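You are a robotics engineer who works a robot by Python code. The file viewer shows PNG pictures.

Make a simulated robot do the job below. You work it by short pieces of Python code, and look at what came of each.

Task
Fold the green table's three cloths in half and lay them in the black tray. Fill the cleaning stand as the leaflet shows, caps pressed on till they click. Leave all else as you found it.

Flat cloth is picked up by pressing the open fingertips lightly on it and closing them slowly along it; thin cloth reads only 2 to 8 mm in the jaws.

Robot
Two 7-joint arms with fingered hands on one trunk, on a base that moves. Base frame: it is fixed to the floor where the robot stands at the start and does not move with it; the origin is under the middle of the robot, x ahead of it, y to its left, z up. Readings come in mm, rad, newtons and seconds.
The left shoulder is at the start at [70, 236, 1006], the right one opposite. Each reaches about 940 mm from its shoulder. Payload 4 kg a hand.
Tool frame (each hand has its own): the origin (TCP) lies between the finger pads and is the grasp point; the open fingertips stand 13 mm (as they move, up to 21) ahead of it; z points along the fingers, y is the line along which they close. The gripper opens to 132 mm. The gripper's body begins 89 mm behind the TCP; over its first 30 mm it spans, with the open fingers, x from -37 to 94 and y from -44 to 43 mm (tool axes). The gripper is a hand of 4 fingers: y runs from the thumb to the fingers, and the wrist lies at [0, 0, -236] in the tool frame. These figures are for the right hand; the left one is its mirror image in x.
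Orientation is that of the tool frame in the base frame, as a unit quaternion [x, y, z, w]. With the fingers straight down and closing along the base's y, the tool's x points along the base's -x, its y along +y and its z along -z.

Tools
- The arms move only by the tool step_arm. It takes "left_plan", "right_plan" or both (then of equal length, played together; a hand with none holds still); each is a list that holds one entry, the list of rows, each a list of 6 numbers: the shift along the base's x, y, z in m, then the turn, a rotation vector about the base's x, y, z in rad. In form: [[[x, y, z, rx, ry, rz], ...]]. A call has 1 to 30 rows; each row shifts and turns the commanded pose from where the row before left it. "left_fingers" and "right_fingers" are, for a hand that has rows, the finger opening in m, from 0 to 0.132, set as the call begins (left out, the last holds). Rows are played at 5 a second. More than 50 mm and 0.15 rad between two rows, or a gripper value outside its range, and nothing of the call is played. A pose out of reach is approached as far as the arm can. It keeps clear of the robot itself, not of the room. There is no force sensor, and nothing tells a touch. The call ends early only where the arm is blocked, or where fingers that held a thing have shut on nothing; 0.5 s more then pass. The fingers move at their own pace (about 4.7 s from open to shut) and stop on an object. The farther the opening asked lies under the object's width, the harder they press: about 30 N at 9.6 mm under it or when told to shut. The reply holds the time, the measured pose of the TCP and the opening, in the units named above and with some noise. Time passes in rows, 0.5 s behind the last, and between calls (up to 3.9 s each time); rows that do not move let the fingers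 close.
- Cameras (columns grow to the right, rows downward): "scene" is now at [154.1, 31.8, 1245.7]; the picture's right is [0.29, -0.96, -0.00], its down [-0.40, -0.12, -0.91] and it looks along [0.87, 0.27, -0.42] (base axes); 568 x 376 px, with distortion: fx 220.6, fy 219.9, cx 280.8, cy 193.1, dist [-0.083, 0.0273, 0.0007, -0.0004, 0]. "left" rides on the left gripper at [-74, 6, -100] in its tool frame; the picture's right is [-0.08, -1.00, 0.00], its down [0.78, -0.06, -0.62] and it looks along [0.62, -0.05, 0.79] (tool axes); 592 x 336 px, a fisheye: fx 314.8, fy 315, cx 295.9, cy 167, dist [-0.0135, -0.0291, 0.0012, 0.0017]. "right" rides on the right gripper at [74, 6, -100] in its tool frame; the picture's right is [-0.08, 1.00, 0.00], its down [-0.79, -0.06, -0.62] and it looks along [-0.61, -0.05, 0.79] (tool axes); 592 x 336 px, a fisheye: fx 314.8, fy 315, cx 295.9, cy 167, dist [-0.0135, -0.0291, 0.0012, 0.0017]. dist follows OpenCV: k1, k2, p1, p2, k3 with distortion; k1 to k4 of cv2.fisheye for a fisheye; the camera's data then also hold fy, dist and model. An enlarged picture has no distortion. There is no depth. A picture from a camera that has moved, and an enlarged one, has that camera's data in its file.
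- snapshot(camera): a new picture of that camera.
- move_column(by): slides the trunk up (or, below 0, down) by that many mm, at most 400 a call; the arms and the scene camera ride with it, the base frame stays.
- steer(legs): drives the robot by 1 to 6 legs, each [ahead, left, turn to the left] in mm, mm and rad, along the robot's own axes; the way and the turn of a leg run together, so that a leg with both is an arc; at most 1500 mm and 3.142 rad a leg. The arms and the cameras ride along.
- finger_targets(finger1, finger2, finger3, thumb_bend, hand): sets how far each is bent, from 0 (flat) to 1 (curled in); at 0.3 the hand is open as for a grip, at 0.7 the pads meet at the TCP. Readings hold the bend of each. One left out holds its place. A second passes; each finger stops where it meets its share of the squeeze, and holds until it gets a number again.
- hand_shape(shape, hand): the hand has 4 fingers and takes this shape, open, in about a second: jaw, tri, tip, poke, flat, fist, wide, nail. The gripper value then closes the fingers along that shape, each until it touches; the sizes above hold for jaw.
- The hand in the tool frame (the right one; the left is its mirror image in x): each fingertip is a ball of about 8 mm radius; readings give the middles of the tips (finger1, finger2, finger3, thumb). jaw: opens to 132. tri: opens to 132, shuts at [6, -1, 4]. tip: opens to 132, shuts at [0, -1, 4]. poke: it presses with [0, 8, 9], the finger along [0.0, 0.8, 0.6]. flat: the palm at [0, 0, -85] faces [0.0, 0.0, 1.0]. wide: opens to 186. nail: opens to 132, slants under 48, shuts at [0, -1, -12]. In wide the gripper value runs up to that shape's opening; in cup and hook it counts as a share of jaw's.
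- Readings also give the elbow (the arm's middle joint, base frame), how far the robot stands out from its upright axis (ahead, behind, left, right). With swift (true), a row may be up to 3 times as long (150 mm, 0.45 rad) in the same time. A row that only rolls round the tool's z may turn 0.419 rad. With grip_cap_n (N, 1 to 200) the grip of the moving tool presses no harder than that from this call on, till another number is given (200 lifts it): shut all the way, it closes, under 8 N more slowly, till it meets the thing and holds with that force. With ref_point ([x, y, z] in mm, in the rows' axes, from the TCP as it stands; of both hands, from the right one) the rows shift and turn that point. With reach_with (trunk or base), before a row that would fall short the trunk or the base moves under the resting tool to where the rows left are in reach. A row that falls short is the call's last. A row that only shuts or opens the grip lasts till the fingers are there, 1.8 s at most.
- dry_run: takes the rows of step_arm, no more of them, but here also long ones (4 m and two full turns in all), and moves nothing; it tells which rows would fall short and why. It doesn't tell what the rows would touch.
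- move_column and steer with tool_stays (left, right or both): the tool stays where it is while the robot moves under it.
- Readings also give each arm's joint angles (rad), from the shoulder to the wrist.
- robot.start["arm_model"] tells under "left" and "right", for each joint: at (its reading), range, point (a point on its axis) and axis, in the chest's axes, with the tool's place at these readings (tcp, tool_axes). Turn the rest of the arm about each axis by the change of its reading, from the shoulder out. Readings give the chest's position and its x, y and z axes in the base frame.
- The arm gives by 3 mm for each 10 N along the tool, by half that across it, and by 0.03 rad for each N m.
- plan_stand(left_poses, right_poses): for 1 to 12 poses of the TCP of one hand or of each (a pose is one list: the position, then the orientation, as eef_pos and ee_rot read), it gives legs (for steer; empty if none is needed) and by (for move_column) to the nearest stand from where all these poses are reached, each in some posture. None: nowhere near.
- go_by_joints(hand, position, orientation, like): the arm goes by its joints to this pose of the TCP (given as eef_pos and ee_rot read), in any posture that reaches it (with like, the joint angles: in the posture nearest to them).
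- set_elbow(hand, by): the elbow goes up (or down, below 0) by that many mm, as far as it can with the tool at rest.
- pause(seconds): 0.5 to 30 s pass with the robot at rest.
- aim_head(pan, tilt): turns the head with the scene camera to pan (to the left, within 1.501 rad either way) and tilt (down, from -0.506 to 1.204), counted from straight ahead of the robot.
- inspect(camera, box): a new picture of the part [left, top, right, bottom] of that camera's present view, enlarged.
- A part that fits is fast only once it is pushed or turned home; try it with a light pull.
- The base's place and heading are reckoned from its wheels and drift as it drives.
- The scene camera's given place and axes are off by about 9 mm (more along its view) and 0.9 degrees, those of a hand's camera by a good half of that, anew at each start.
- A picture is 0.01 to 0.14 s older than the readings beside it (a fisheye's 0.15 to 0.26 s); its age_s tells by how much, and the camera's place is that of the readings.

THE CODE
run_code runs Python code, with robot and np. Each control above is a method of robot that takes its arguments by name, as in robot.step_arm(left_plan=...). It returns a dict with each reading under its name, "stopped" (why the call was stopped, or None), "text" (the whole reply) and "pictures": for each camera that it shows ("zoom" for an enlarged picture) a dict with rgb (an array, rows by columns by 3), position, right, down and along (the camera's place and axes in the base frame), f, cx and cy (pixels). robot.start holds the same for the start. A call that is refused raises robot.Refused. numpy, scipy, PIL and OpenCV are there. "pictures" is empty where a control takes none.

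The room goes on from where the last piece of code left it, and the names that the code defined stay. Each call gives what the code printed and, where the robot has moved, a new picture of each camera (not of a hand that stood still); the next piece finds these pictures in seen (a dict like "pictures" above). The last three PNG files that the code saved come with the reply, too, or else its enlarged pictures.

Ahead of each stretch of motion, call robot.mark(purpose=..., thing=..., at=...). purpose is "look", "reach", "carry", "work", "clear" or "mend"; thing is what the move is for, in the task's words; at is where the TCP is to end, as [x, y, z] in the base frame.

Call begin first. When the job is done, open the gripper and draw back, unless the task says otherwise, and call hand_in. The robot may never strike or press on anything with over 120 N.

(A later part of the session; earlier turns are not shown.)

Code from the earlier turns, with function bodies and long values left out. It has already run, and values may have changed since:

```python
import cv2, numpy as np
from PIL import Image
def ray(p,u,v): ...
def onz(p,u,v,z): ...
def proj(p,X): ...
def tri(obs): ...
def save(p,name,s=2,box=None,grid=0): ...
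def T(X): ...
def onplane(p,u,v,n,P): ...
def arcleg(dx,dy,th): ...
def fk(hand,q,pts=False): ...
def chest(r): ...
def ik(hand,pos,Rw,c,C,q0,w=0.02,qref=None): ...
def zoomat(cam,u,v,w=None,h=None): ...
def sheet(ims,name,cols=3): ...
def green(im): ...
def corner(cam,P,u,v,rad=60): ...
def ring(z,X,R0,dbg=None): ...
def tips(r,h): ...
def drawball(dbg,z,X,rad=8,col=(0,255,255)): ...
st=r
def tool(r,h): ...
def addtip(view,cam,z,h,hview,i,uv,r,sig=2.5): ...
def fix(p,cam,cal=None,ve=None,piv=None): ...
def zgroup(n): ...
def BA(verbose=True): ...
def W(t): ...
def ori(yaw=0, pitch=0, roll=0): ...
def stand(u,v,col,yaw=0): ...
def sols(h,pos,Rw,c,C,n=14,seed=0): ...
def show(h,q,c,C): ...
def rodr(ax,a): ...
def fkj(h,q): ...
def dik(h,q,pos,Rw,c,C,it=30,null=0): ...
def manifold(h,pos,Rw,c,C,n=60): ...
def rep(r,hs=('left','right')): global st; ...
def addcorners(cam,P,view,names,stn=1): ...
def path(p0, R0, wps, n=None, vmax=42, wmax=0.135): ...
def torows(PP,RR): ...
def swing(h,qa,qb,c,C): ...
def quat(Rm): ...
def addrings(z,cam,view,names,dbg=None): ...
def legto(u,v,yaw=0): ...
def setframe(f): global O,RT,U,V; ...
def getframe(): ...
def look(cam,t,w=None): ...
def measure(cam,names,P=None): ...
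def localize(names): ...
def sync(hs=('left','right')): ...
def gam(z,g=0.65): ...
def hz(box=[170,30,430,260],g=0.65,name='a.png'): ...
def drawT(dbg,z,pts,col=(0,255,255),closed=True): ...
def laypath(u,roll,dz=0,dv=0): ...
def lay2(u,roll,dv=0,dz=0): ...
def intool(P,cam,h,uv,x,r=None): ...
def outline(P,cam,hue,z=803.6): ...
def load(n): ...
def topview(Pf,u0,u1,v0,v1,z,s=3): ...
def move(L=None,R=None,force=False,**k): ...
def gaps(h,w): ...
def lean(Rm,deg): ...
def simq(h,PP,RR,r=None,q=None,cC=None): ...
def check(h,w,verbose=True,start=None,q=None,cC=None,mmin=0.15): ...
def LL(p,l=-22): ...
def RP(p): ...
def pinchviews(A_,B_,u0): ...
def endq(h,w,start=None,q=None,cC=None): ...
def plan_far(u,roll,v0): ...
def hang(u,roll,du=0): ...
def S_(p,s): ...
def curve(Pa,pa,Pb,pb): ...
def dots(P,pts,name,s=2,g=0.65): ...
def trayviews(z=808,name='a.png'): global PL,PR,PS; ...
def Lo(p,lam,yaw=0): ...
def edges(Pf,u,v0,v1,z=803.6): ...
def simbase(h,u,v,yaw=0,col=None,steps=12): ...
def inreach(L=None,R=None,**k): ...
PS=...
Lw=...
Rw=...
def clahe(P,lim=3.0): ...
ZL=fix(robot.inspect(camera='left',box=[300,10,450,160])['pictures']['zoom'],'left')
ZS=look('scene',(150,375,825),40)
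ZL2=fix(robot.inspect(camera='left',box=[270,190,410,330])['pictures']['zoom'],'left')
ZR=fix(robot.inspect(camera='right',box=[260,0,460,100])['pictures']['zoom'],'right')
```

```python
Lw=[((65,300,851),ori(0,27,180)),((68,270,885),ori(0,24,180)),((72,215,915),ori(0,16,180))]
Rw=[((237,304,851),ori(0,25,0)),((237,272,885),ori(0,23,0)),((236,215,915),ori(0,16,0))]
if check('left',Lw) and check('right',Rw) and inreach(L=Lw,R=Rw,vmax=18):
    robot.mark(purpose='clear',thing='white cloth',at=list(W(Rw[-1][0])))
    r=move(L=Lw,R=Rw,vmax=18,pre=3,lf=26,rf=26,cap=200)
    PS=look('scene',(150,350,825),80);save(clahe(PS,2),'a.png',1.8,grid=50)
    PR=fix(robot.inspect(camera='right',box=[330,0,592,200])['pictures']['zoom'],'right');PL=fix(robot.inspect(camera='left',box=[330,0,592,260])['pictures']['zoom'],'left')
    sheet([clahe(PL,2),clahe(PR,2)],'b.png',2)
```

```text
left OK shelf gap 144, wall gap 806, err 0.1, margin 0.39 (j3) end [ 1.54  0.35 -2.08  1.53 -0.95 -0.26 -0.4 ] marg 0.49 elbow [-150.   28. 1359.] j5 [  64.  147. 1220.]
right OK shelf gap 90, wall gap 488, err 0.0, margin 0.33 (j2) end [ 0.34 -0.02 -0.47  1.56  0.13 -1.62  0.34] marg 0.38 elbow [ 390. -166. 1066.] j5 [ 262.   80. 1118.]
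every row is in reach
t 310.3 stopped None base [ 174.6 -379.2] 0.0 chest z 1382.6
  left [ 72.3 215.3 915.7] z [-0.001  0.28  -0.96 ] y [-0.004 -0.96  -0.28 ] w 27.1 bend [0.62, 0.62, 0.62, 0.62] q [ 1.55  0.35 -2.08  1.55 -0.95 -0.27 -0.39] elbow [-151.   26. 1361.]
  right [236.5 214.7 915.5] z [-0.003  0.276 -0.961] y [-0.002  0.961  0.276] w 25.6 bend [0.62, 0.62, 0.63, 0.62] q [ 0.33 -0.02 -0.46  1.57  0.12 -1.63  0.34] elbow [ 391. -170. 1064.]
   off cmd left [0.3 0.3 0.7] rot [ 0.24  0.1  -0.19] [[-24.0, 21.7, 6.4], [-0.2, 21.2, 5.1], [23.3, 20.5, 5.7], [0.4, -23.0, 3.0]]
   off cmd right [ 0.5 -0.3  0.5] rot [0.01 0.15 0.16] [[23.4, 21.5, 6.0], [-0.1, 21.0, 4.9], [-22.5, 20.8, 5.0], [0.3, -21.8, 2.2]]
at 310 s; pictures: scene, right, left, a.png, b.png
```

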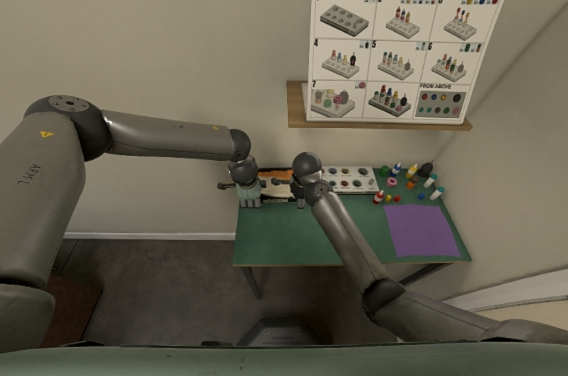

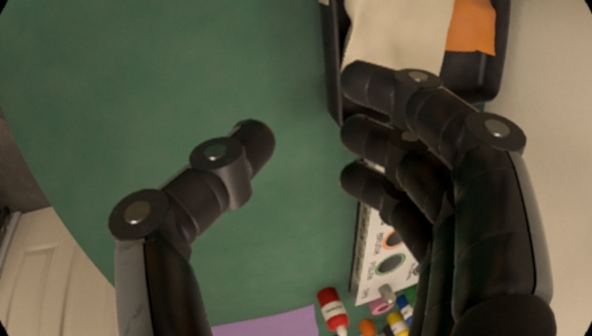

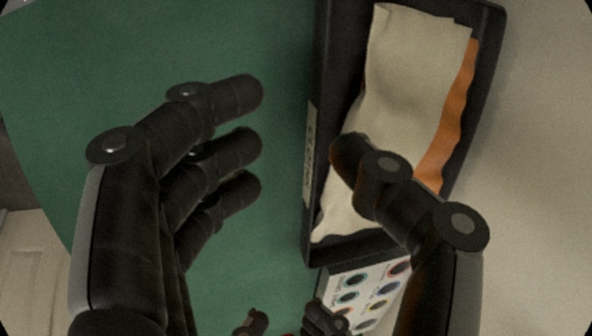

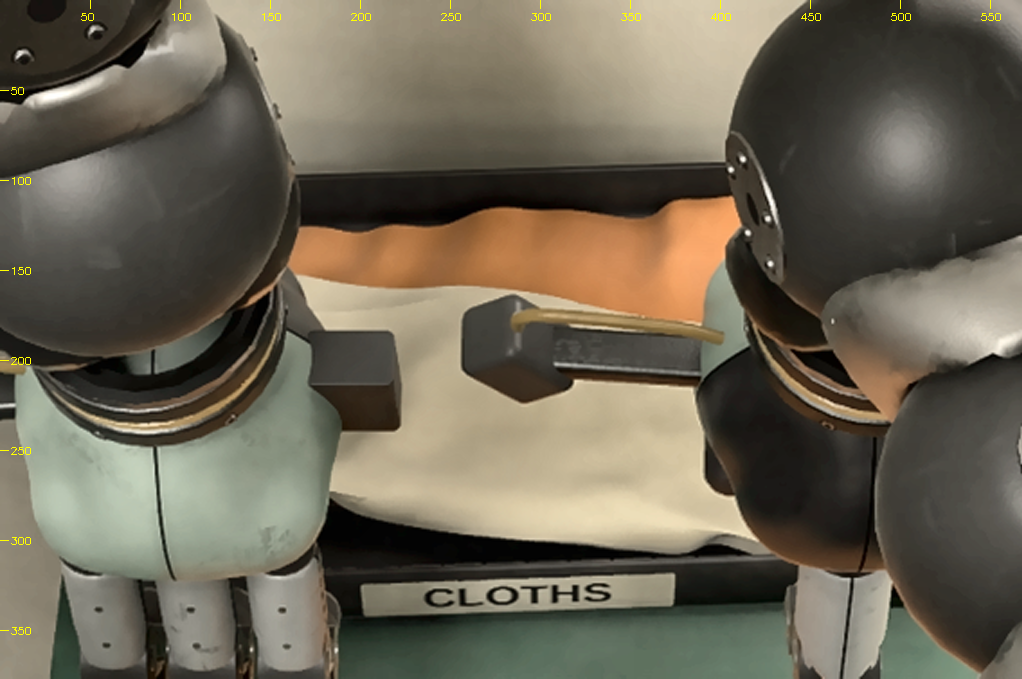

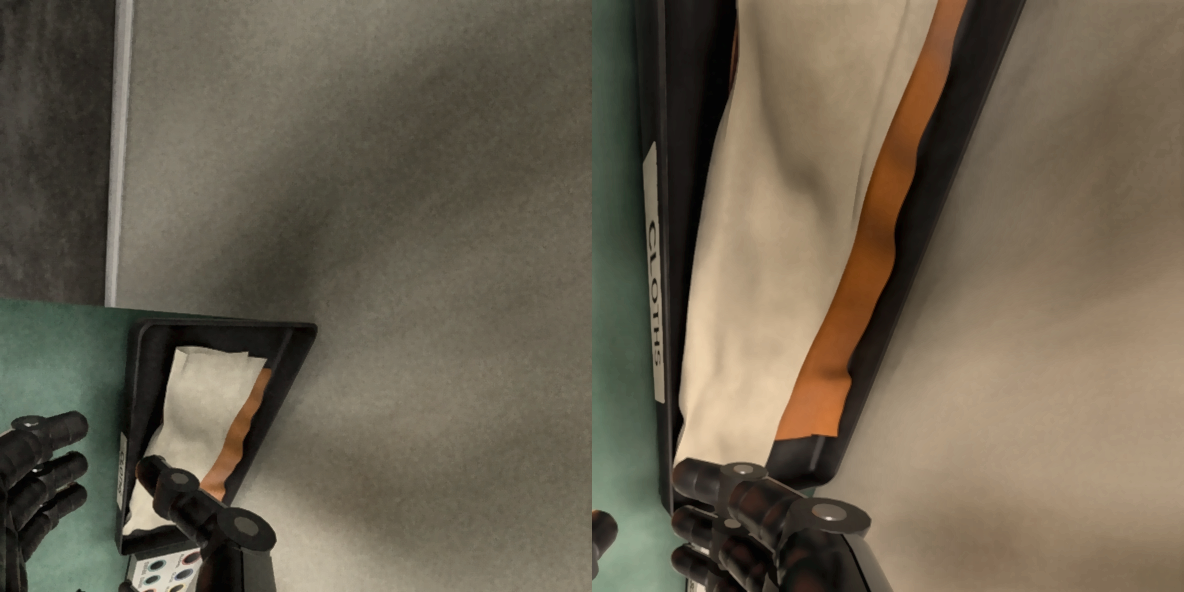

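```python
for px in [(170,96),(400,90),(190,312),(430,308)]: print('rim',T(onz(PS,*px,828)).round(1))
def after(h,u,v,yaw,col=None):
    c0,C0=chest(st);col=(c0[2]-1006) if col is None else col;c1,C1=stand(u,v,col,yaw);p,Rm=tool(st,h);return (c1+C1@C0.T@(p-c0),C1@C0.T@Rm),(c1,C1)
for (u,v,yaw) in [(490,-400,-20),(500,-395,-16),(470,-400,-24),(520,-400,-15)]:
    print(u,v,yaw)
    for h,uu,roll,vv in (('left',635,180,136),('right',798,0,129)):
        s,cC=after(h,u,v,yaw);print('   start',T(s[0]).round(),end=' ');check(h,[((uu,vv+10,865),ori(-3,4,roll)),((uu,vv,816),ori(0,0,roll))],start=s,cC=cC)
```

```text
rim [ 73.7 429.9 828. ]
rim [220.  434.4 828. ]
rim [ 93.8 264.1 828. ]
rim [231.5 266.2 828. ]
490 -400 -20
   start [596. 197. 918.] left OK shelf gap 97, wall gap 243, err 0.0, margin 0.40 (j5) end [ 1.3   0.09 -2.03  1.05 -1.02 -0.01 -0.2 ] marg 0.44 elbow [ 406.   60. 1277.] j5 [ 635.  137. 1131.]
   start [750. 140. 918.] right OK shelf gap 162, wall gap 80, err 0.0, margin 0.30 (j2) end [ 0.47 -0.1  -0.2   1.07 -0.1  -1.55 -0.03] marg 0.30 elbow [ 761. -227. 1090.] j5 [ 796.   51. 1054.]
500 -395 -16
   start [564. 208. 918.] left OK shelf gap 88, wall gap 242, err 0.0, margin 0.39 (j5) end [ 1.29  0.01 -2.03  1.   -1.03  0.   -0.24] marg 0.41 elbow [ 408.   49. 1274.] j5 [ 635.  136. 1131.]
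   start [721. 162. 918.] right OK shelf gap 140, wall gap 80, err 0.0, margin 0.33 (j2) end [ 0.39 -0.07 -0.16  1.19 -0.08 -1.59 -0.03] marg 0.34 elbow [ 765. -228. 1075.] j5 [ 796.   51. 1051.]
470 -400 -24
   start [617. 188. 918.] left OK shelf gap 100, wall gap 243, err 0.0, margin 0.40 (j5) end [ 1.3   0.13 -2.02  1.07 -1.02 -0.02 -0.16] marg 0.44 elbow [ 403.   71. 1278.] j5 [ 635.  137. 1131.]
   start [767. 121. 918.] right OK shelf gap 171, wall gap 80, err 0.0, margin 0.27 (j2) end [ 0.54 -0.13 -0.23  0.95 -0.12 -1.51 -0.04] marg 0.27 elbow [ 750. -223. 1105.] j5 [ 795.   51. 1057.]
520 -400 -15
   start [573. 204. 918.] left OK shelf gap 92, wall gap 243, err 0.0, margin 0.40 (j5) end [ 1.3   0.04 -2.04  1.03 -1.02 -0.   -0.25] marg 0.44 elbow [ 411.   46. 1276.] j5 [ 635.  136. 1131.]
   start [732. 161. 918.] right OK shelf gap 143, wall gap 80, err 0.0, margin 0.33 (j2) end [ 0.39 -0.07 -0.18  1.2  -0.07 -1.6  -0.  ] marg 0.33 elbow [ 778. -229. 1075.] j5 [ 798.   51. 1050.]
at 310 s; pictures: none, as the robot has not moved
```

```python
leg=legto(490,-402,-20);print(leg)
robot.mark(purpose='reach',thing='purple cloth',at=list(W((750,140,918))))
r=robot.steer(legs=[leg]);rep(r)
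localize(['alc','gla','deg','blo','sw1','sw2','bru','pol','p_nl']);rep(st)
PS=look('scene',(150,350,825),80);save(clahe(PS,2),'a.png',1.8,grid=50)
Image.fromarray(clahe(topview(PS,0,300,250,450,824,s=3),2)).save('b.png')
```

```text
[32.42870843446776, -316.22186888876524, -0.34914574843030066]
t 312.9 stopped None base [ 489.4 -399.6] -20.0 chest z 1382.6
  left [596.4 191.7 915.4] z [ 0.094  0.261 -0.961] y [-0.331 -0.902 -0.277] w 27.1 bend [0.62, 0.62, 0.62, 0.62] q [ 1.55  0.35 -2.08  1.54 -0.95 -0.27 -0.39] elbow [ 321.   90. 1361.]
  right [750.4 135.8 915.1] z [ 0.087  0.26  -0.962] y [0.326 0.905 0.274] w 25.6 bend [0.62, 0.62, 0.63, 0.62] q [ 0.33 -0.02 -0.46  1.57  0.12 -1.63  0.34] elbow [ 764. -278. 1064.]
frame change [ 1.423 -1.248] 0.15163845434782097 {'alc': [-0.1, 0.3], 'gla': [-0.0, 0.3], 'deg': [0.0, 0.1], 'sw1': [-0.1, 0.0], 'sw2': [-0.1, 0.1], 'bru': [-0.1, -0.1], 'pol': [0.0, -0.2], 'p_nl': [0.4, -0.5]}
t 312.9 stopped None base [ 486.8 -399.8] -20.1 chest z 1382.6
  left [595.4 191.1 915.4] z [ 0.095  0.26  -0.961] y [-0.334 -0.901 -0.277] w 27.1 bend [0.62, 0.62, 0.62, 0.62] q [ 1.55  0.35 -2.08  1.54 -0.95 -0.27 -0.39] elbow [ 319.   90. 1361.]
  right [749.2 134.9 915.1] z [ 0.088  0.259 -0.962] y [0.329 0.904 0.274] w 25.6 bend [0.62, 0.62, 0.63, 0.62] q [ 0.33 -0.02 -0.46  1.57  0.12 -1.63  0.34] elbow [ 761. -279. 1064.]
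at 313 s; pictures: scene, right, left, a.png, b.png
```

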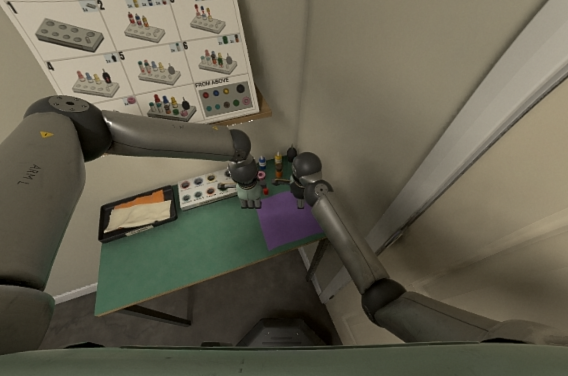

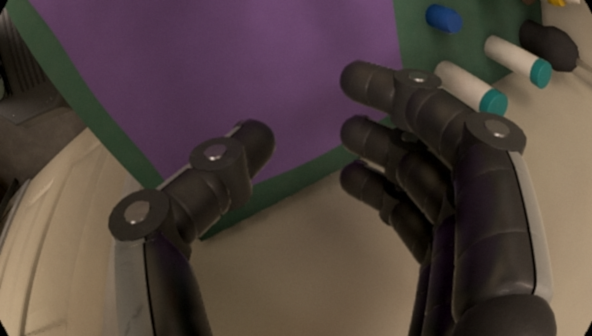

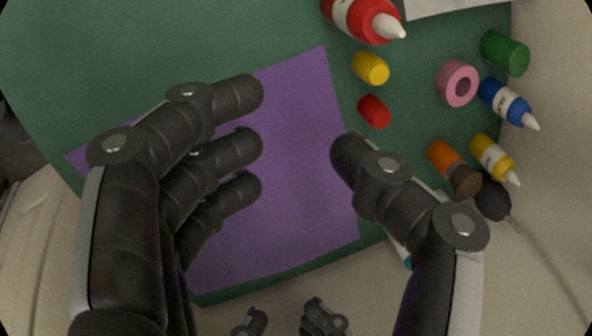

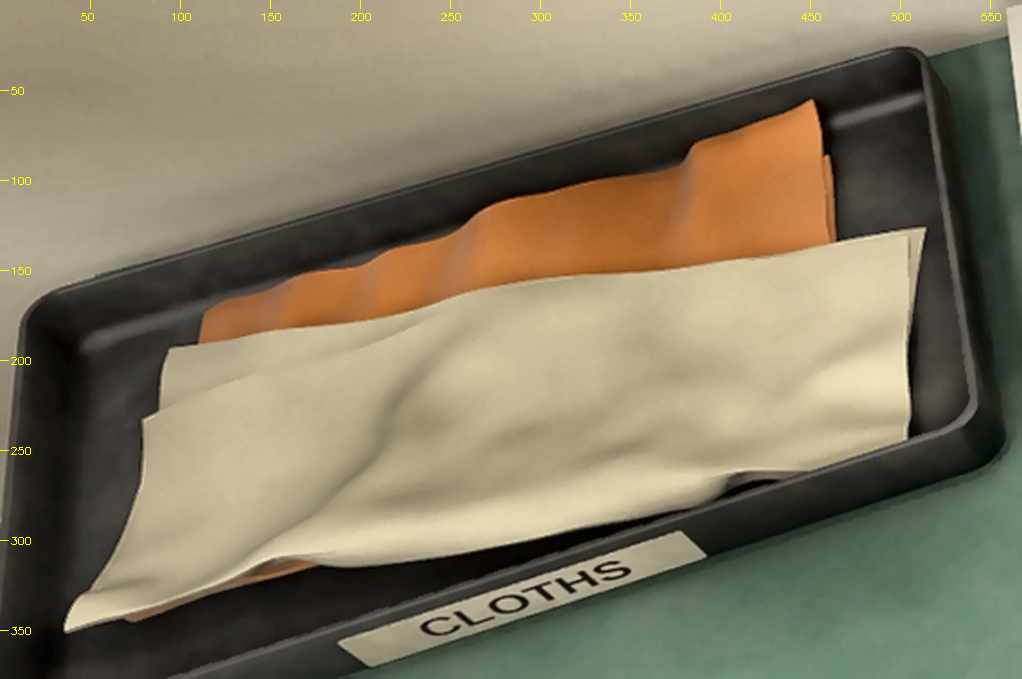

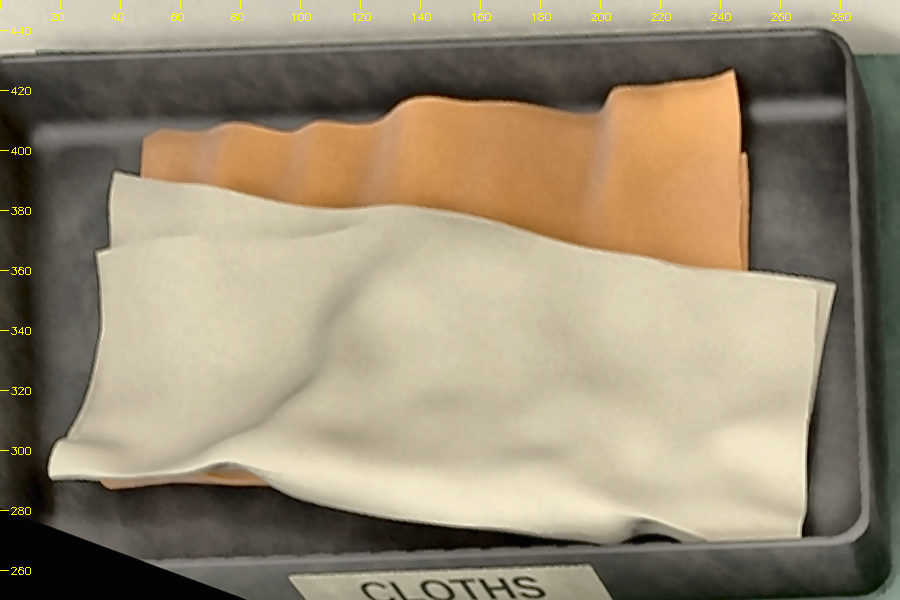

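```python
sync()
RLp=lean(ori(0,0.5,180),0.7);RRp=ori(0,0.2,0)
Lw=[((615,155,885),ori(-9,7,180)),((631,135,845),RLp)];Rw=[((775,131,885),ori(-9,7,0)),((793,129,845),RRp)]
if check('left',Lw) and check('right',Rw) and inreach(L=Lw,R=Rw,vmax=25,wmax=.1):
    robot.mark(purpose='reach',thing='purple cloth',at=list(W((793,129,816))))
    r=move(L=Lw,R=Rw,vmax=25,wmax=.1,lf=44,rf=44,post=1)
    A_=[robot.snapshot(camera=c)['pictures'][c] for c in ('left','right')]
    sheet([topview(fix(A_[0],'left'),570,720,0,260,803.6,s=3),topview(fix(A_[1],'right'),720,870,0,260,803.6,s=3)],'b.png',2)
    for u in (605,618,631): print('L',u,edges(fix(A_[0],'left'),u,24,244))
    for u in (775,793,810): print('R',u,edges(fix(A_[1],'right'),u,17,238))
```

```text
left OK shelf gap 100, wall gap 243, err 0.0, margin 0.39 (j5) end [ 1.36  0.12 -2.01  1.14 -1.08 -0.02 -0.16] marg 0.39 elbow [ 397.   66. 1296.] j5 [ 635.  134. 1160.]
right OK shelf gap 165, wall gap 85, err 0.0, margin 0.29 (j2) end [ 0.47 -0.11 -0.2   1.15 -0.09 -1.63 -0.03] marg 0.29 elbow [ 757. -230. 1089.] j5 [ 791.   50. 1076.]
every row is in reach
t 314.8 stopped None base [ 486.7 -399.8] -20.1 chest z 1382.6
  left [630.4 134.8 845. ] z [-0.013  0.009 -1.   ] y [ 0.001 -1.    -0.009] w 43.9 bend [0.57, 0.57, 0.57, 0.57] q [ 1.35  0.13 -1.99  1.16 -1.09 -0.04 -0.15] elbow [ 392.   66. 1296.]
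  right [792.5 128.9 845. ] z [-0.002  0.006 -1.   ] y [-0.001  1.     0.006] w 43.5 bend [0.57, 0.57, 0.57, 0.57] q [ 0.46 -0.11 -0.2   1.18 -0.1  -1.64 -0.03] elbow [ 754. -234. 1087.]
   off cmd left [-0.6 -0.2  0. ] rot [0.03 0.02 0.07] [[-22.6, 29.3, 5.3], [0.1, 30.4, 5.4], [22.6, 30.1, 5.2], [-0.2, -30.4, 3.8]]
   off cmd right [-0.5 -0.1  0. ] rot [0.14 0.14 0.07] [[23.5, 30.3, 4.2], [-0.3, 30.6, 4.9], [-22.8, 29.5, 5.9], [0.2, -31.5, 3.2]]
L 605 (array([ 23.2, 242.5]), np.float64(132.9))
L 618 (array([ 25.2, 243.2]), np.float64(134.2))
L 631 (array([ 26.5, 243.2]), np.float64(134.9))
R 775 (array([ 22.5, 240.8]), np.float64(131.6))
R 793 (array([ 20.5, 238.2]), np.float64(129.4))
R 810 (array([ 18. , 240.5]), np.float64(129.2))
at 315 s; pictures: scene, right, left, b.png
```

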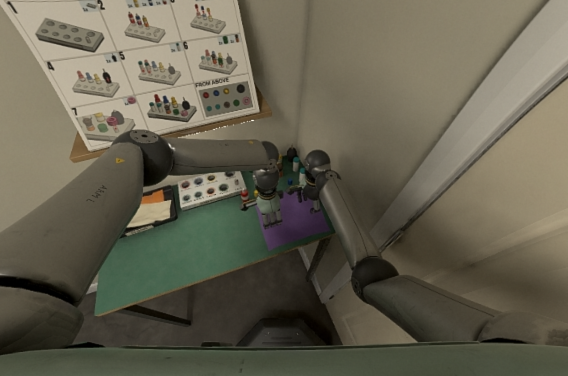

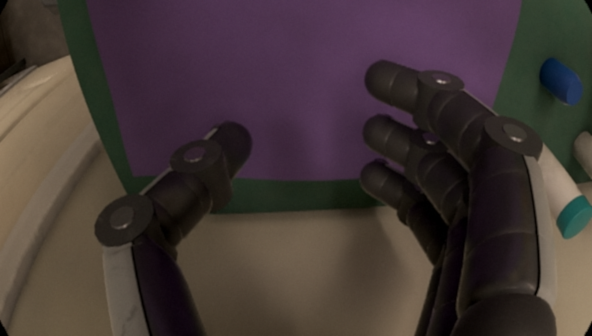

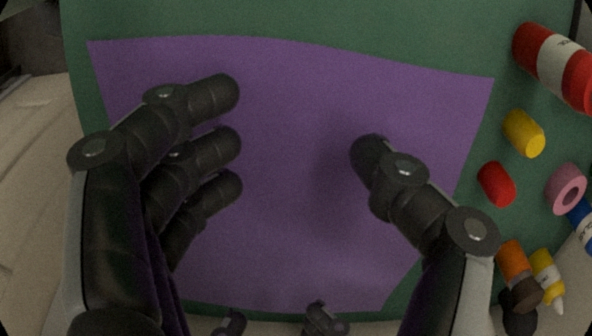

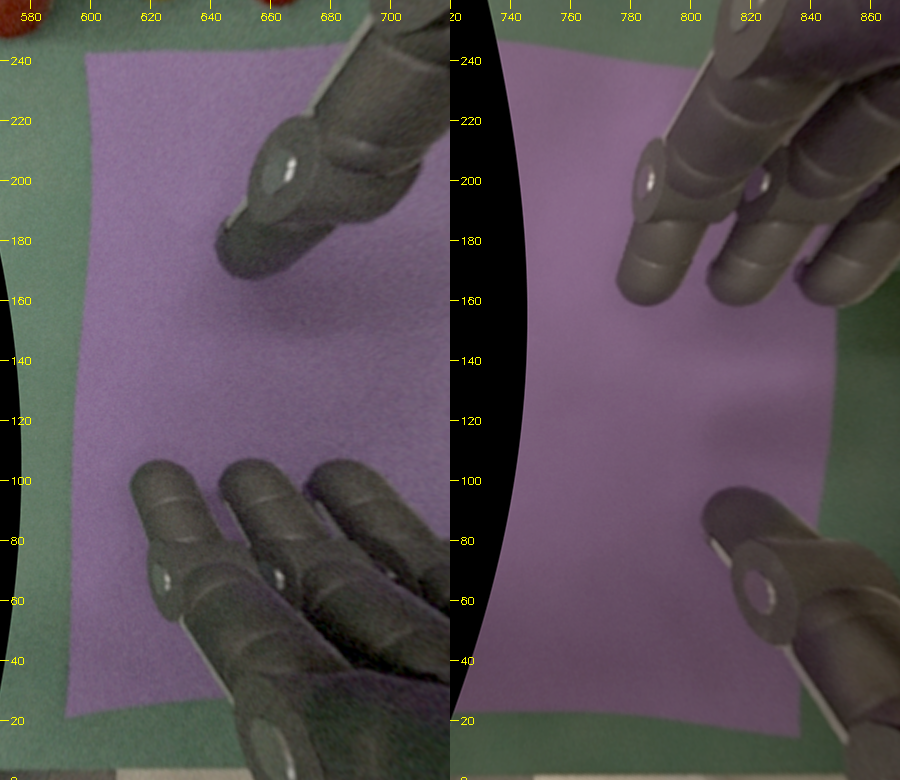

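```python
r=move(L=[((633,134.5,828),None),((633,134.5,815.3),None)],R=[((794,130.3,828),None),((794,130.3,815.3),None)],n=5,post=1)
A_=[robot.snapshot(camera=c)['pictures'][c] for c in ('left','right')]
```

```text
t 316.4 stopped None base [ 486.7 -399.8] -20.1 chest z 1382.9
  left [632.7 134.6 817.3] z [-0.012  0.007 -1.   ] y [-0.001 -1.    -0.007] w 44.1 bend [0.57, 0.57, 0.57, 0.57] q [ 1.3   0.09 -2.01  1.06 -1.04 -0.03 -0.2 ] elbow [ 403.   56. 1277.]
  right [793.  130.6 817.4] z [-0.003  0.008 -1.   ] y [-0.001  1.     0.008] w 44.1 bend [0.57, 0.57, 0.57, 0.57] q [ 0.47 -0.11 -0.2   1.08 -0.09 -1.55 -0.03] elbow [ 756. -231. 1090.]
   off cmd left [-0.3  0.1  2. ] rot [-0.09  0.02 -0.04] [[-22.6, 29.3, 5.3], [0.1, 30.4, 5.4], [22.6, 30.1, 5.2], [-0.2, -30.4, 3.8]]
   off cmd right [-1.   0.3  2.1] rot [0.25 0.14 0.07] [[23.5, 30.3, 4.2], [-0.3, 30.6, 4.9], [-22.8, 29.5, 5.9], [-0.2, -31.9, 2.9]]
at 316 s; pictures: scene, right, left
```

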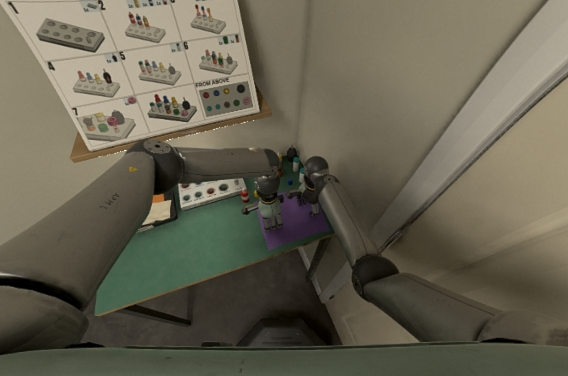

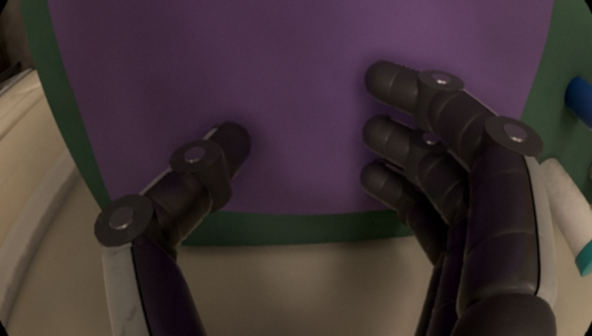

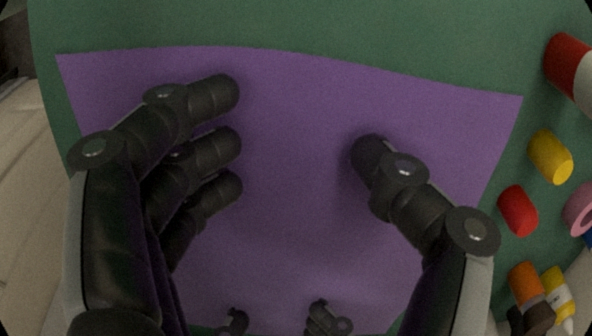

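```python
r=move(L=[((633,134.5,815.5),None)],R=[((794,130.3,815.5),None)],n=1,post=1,lf=16,rf=16)
B_=[robot.snapshot(camera=c)['pictures'][c] for c in ('left','right')]
za=robot.inspect(camera='left',box=[170,20,430,280])['pictures']['zoom'];zb=robot.inspect(camera='right',box=[170,20,430,280])['pictures']['zoom'];sheet([clahe(gam(za,.6),2),clahe(gam(zb,.6),2)],'a.png',2)
pinchviews(A_,B_,570)
```

```text
t 318.1 stopped None base [ 486.7 -399.8] -20.1 chest z 1382.8
  left [632.5 134.9 816.1] z [-0.013  0.009 -1.   ] y [ 0.003 -1.    -0.009] w 8.8 bend [0.7, 0.69, 0.69, 0.72] q [ 1.3   0.09 -2.01  1.06 -1.04 -0.03 -0.19] elbow [ 403.   56. 1277.]
  right [793.2 130.7 816.6] z [-0.003  0.008 -1.   ] y [-0.001  1.     0.008] w 7.8 bend [0.7, 0.7, 0.7, 0.72] q [ 0.47 -0.1  -0.2   1.08 -0.09 -1.55 -0.03] elbow [ 756. -231. 1089.]
   off cmd left [-0.5  0.4  0.6] rot [0.03 0.02 0.18] [[-22.8, 9.1, 3.2], [0.0, 9.7, 4.0], [23.1, 12.6, 3.7], [-0.4, -4.5, -0.8]]
   off cmd right [-0.8  0.4  1.1] rot [0.25 0.14 0.07] [[23.4, 8.2, 4.4], [-0.2, 9.3, 3.9], [-22.5, 8.9, 4.2], [-0.2, -7.7, -0.4]]
at 319 s; pictures: scene, right, left, a.png, b.png
```

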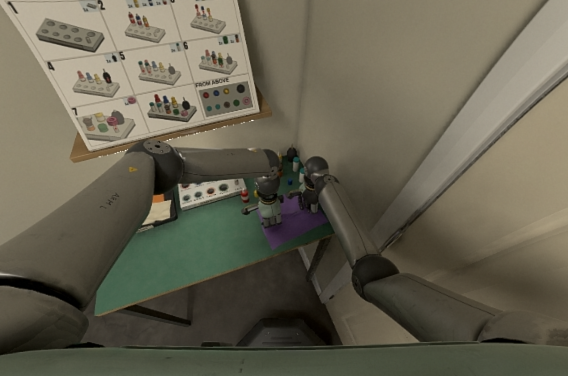

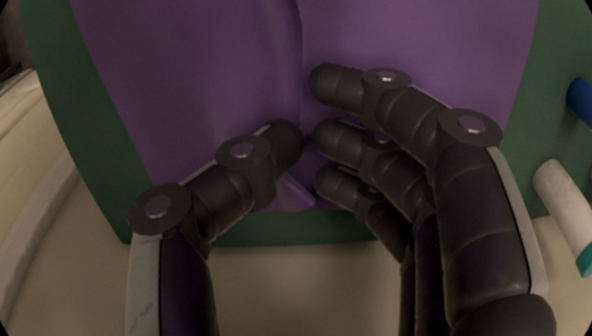

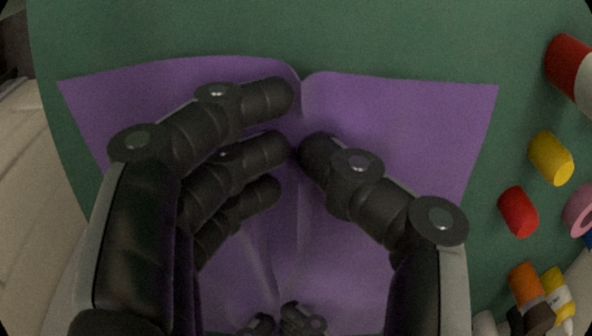

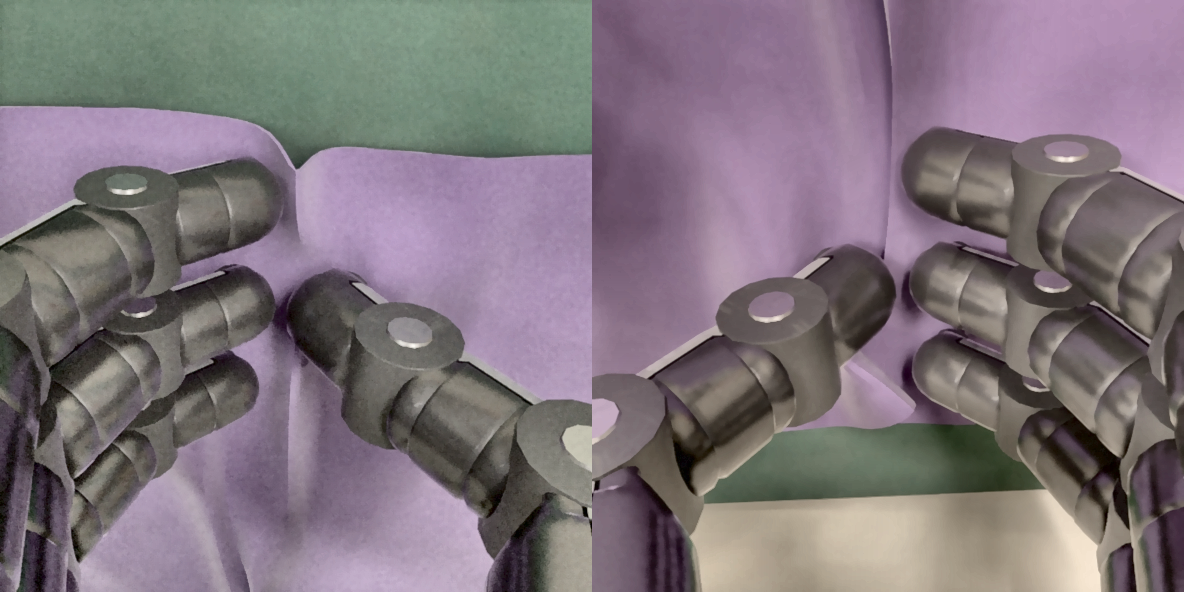

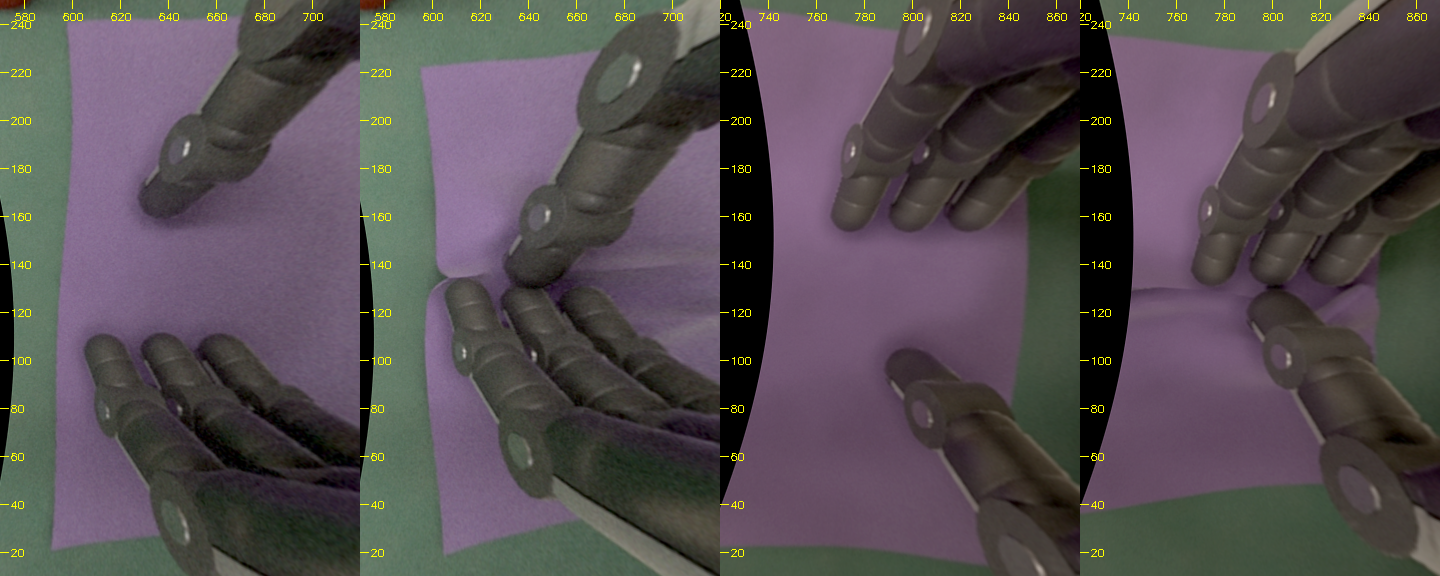

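```python
import inspect as _i
hz()
PLs=fix(robot.snapshot(camera='left')['pictures']['left'],'left');PRs=fix(robot.snapshot(camera='right')['pictures']['right'],'right')
sheet([topview(PLs,540,720,0,260,804,s=2.4),topview(PRs,700,880,0,260,804,s=2.4)],'b.png',2)
P=look('scene',(713,130,804),120);save(P,'c.png')
```

```text
at 319 s; pictures: a.png, b.png, c.png
```

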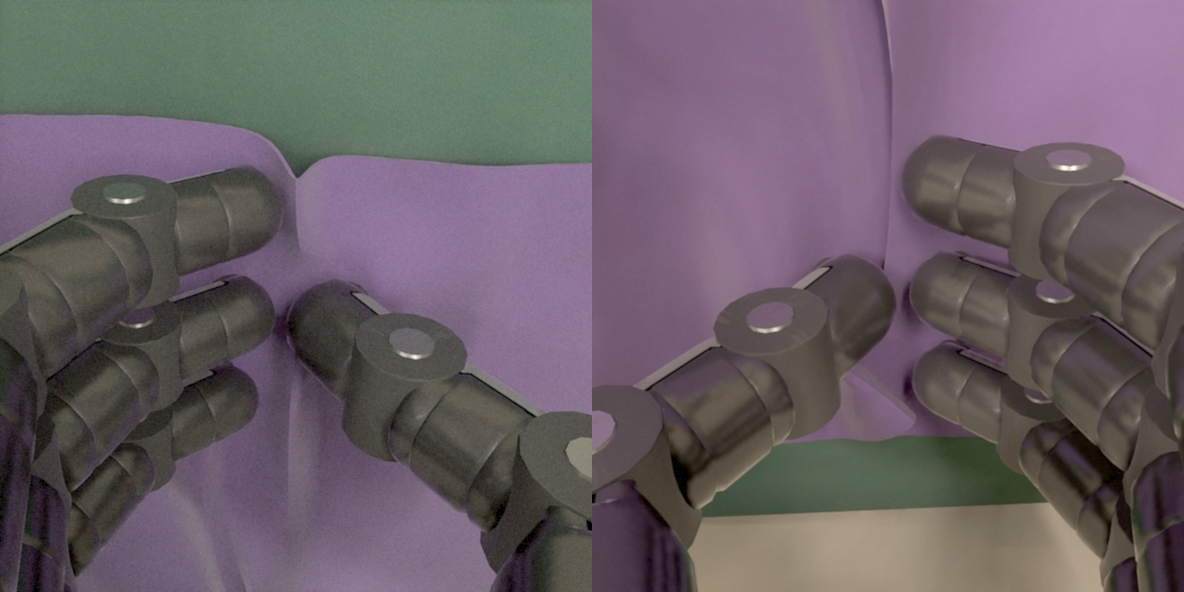

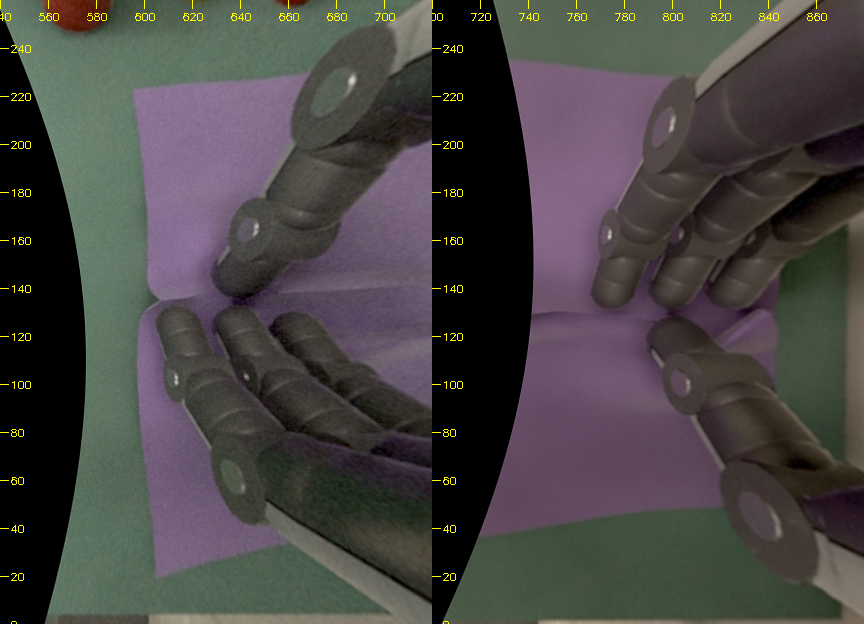

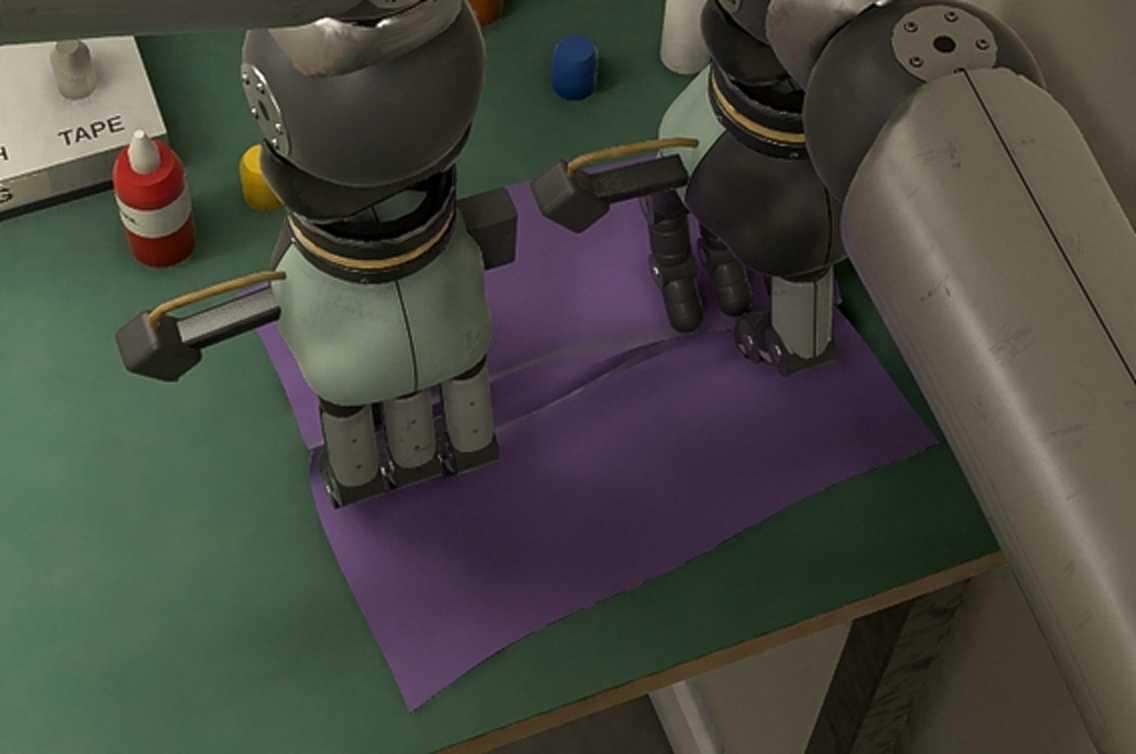

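```python
hz(box=[250,100,370,220],g=0.6,name='a.png')
for u in (610,632,660):
    print('L',u,edges(PLs,u,26,225))
for u in (760,790,815):
    print('R',u,edges(PRs,u,46,230))
P=look('scene',(740,130,804),60);save(gam(P,0.6),'c.png')
print(st['left_fingertips'],st['right_fingertips'])
```

```text
L 610 (array([ 20.2, 224.8]), np.float64(122.5))
L 632 (array([ 26.8, 226.5]), np.float64(126.6))
L 660 (array([ 32.8, 229. ]), np.float64(130.9))
R 760 (array([ 42.5, 232.8]), np.float64(137.6))
R 790 (array([ 47. , 229.2]), np.float64(138.1))
R 815 (array([ 48.5, 226.5]), np.float64(137.5))
[[-22.8, 9.1, 3.2], [0.0, 9.7, 4.0], [23.1, 12.6, 3.7], [-0.4, -4.5, -0.8]] [[23.4, 8.2, 4.4], [-0.2, 9.3, 3.9], [-22.5, 8.9, 4.2], [-0.2, -7.7, -0.4]]
at 319 s; pictures: a.png, c.png
```

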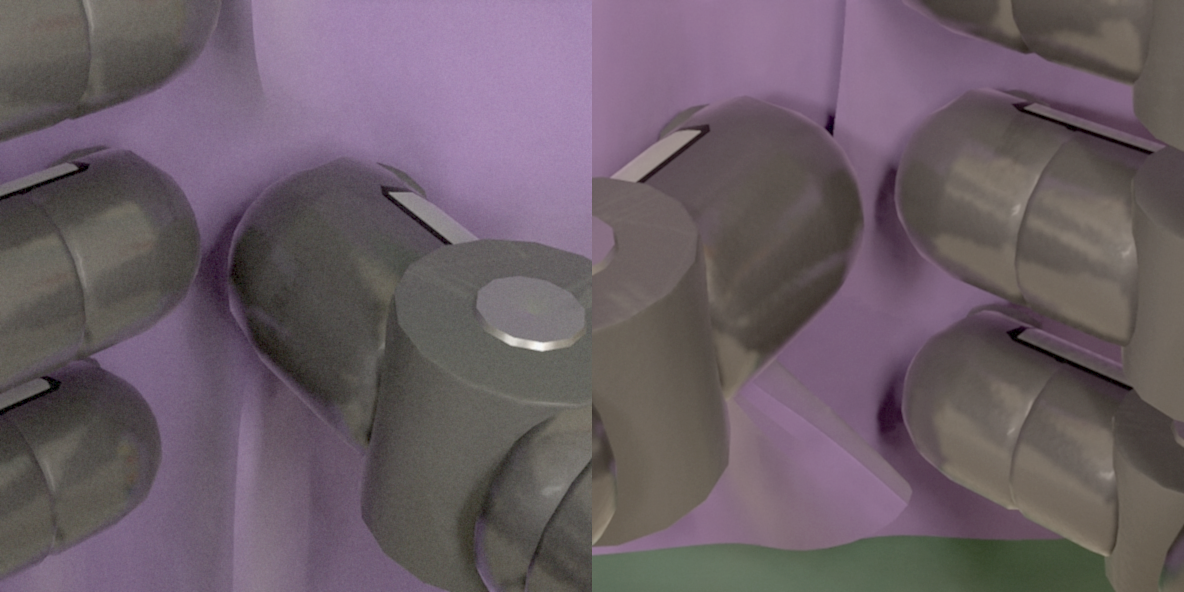

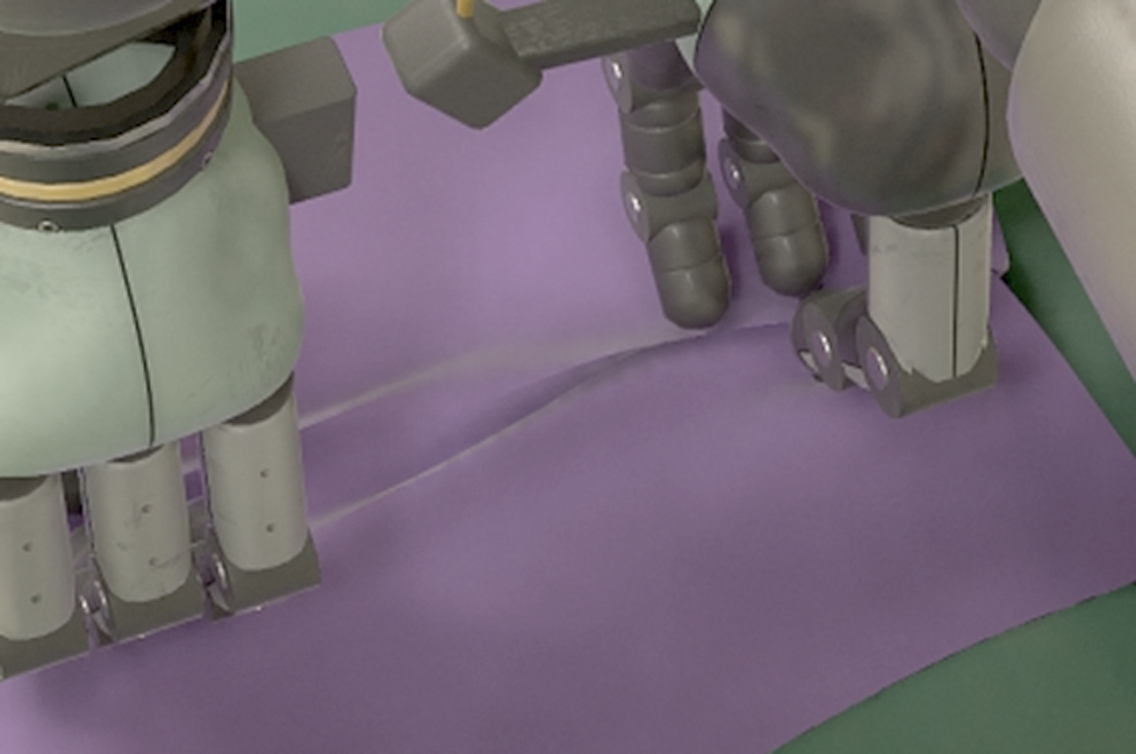

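```python
import types
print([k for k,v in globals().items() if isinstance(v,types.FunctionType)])
for k,v in list(globals().items()):
    if isinstance(v,dict) and 'left_fingertips' in v:
        print(k,v['clock'],T(tool(v,'left')[0]).round(1),v['left_width'],v['left_fingertips'],T(tool(v,'right')[0]).round(1),v['right_width'],v['right_fingertips'])
import linecache
ks=[k for k in linecache.cache if not k.startswith('/')];print(len(ks),ks[-10:])
print(st['text'])
```

```text
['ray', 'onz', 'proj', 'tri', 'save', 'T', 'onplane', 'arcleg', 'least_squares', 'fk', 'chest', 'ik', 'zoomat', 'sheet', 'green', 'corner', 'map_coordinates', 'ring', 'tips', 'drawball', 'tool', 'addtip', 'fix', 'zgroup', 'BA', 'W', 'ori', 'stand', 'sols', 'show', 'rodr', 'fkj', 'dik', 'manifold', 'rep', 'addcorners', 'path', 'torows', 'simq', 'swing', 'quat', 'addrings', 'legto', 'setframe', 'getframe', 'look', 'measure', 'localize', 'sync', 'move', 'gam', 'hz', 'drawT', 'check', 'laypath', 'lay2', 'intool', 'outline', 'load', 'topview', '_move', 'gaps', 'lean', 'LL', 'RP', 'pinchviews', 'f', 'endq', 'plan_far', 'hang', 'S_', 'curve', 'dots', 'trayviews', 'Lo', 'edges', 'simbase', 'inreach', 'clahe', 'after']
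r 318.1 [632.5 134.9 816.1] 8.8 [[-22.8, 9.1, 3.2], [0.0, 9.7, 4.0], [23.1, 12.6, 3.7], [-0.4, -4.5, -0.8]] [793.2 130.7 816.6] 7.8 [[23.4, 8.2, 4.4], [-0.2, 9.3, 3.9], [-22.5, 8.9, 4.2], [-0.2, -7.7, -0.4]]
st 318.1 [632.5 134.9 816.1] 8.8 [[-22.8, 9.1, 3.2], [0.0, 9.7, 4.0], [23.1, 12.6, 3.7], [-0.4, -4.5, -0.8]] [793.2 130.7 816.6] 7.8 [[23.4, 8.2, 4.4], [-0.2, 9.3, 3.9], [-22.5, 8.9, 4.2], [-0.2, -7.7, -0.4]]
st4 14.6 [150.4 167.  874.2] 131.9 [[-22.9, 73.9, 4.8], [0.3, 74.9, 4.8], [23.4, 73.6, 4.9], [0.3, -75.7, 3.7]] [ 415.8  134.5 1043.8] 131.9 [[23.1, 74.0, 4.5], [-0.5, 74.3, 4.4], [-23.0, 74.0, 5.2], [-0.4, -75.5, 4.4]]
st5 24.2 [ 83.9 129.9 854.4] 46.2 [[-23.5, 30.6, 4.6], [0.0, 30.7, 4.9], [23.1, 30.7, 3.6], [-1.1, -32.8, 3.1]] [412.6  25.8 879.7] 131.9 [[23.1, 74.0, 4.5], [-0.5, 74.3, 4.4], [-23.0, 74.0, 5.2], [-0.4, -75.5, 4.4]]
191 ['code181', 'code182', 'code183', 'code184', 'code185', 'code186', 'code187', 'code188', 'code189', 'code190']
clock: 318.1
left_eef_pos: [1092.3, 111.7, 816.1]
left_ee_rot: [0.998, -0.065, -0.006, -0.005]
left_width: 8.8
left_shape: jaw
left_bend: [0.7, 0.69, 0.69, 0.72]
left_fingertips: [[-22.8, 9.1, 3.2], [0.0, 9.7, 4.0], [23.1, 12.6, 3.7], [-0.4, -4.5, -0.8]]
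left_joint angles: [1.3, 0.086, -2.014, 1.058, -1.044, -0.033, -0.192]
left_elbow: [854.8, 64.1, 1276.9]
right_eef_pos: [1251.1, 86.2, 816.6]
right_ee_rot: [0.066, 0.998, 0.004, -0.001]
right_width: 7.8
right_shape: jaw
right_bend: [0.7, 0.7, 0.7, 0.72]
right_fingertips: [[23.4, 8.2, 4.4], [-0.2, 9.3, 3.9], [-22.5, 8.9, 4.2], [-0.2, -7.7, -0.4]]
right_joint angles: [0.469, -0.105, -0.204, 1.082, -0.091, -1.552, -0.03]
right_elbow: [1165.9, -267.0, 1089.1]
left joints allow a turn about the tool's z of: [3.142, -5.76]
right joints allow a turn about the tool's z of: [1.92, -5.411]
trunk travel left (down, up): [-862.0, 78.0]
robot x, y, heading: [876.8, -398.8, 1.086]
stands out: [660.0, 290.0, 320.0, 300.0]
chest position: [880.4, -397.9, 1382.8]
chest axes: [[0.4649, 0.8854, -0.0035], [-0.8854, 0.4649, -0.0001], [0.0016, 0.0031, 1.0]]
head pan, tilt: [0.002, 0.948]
at 319 s; pictures: none, as the robot has not moved
```

```python
robot.mark(purpose='mend',thing='purple cloth',at=list(W((633,127,824))))
r=move(L=[((633,134,823),None),((633,127,824.5),None)],R=[((794,130.3,816.0),None)],n=4,post=1,lf=34,rf=28)
robot.pause(seconds=0.5) if False else None
hz(box=[200,50,420,270],g=0.6,name='a.png')
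PLs=fix(robot.snapshot(camera='left')['pictures']['left'],'left');PRs=fix(robot.snapshot(camera='right')['pictures']['right'],'right')
sheet([topview(PLs,540,720,0,260,804,s=2.4),topview(PRs,700,880,0,260,804,s=2.4)],'b.png',2)
P=look('scene',(713,130,804),90);save(gam(P,0.6),'c.png')
for u in (610,632,660):
    print('L',u,edges(PLs,u,26,228))
for u in (760,790,815):
    print('R',u,edges(PRs,u,40,234))
```

```text
t 320.2 stopped None base [ 486.7 -399.8] -20.1 chest z 1382.5
  left [632.6 127.5 824. ] z [-0.015  0.009 -1.   ] y [ 0.003 -1.    -0.009] w 34.2 bend [0.6, 0.6, 0.6, 0.59] q [ 1.31  0.1  -2.    1.12 -1.06 -0.06 -0.16] elbow [ 399.   60. 1281.]
  right [793.2 130.7 816.2] z [-0.002  0.006 -1.   ] y [-0.001  1.     0.006] w 24.6 bend [0.63, 0.64, 0.64, 0.64] q [ 0.47 -0.11 -0.2   1.08 -0.09 -1.55 -0.03] elbow [ 756. -232. 1089.]
   off cmd left [-0.4  0.5 -0.5] rot [0.02 0.14 0.18] [[-22.8, 25.2, 5.1], [-0.3, 25.0, 4.3], [22.6, 25.2, 5.1], [0.3, -27.4, 2.8]]
   off cmd right [-0.8  0.4  0.2] rot [0.14 0.14 0.07] [[21.9, 19.0, 3.5], [0.2, 18.6, 3.7], [-22.5, 19.4, 4.7], [0.4, -14.6, 0.6]]
L 610 (array([ 21.5, 225.2]), np.float64(123.4))
L 632 (array([ 27.2, 227. ]), np.float64(127.1))
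L 660 (array([ 16.2, 229.5]), np.float64(122.9))
R 760 (array([ 41.5, 233.5]), np.float64(137.5))
R 790 (array([ 46.2, 230.2]), np.float64(138.2))
R 815 (array([ 47.5, 240. ]), np.float64(143.8))
at 321 s; pictures: scene, right, left, a.png, b.png, c.png
```

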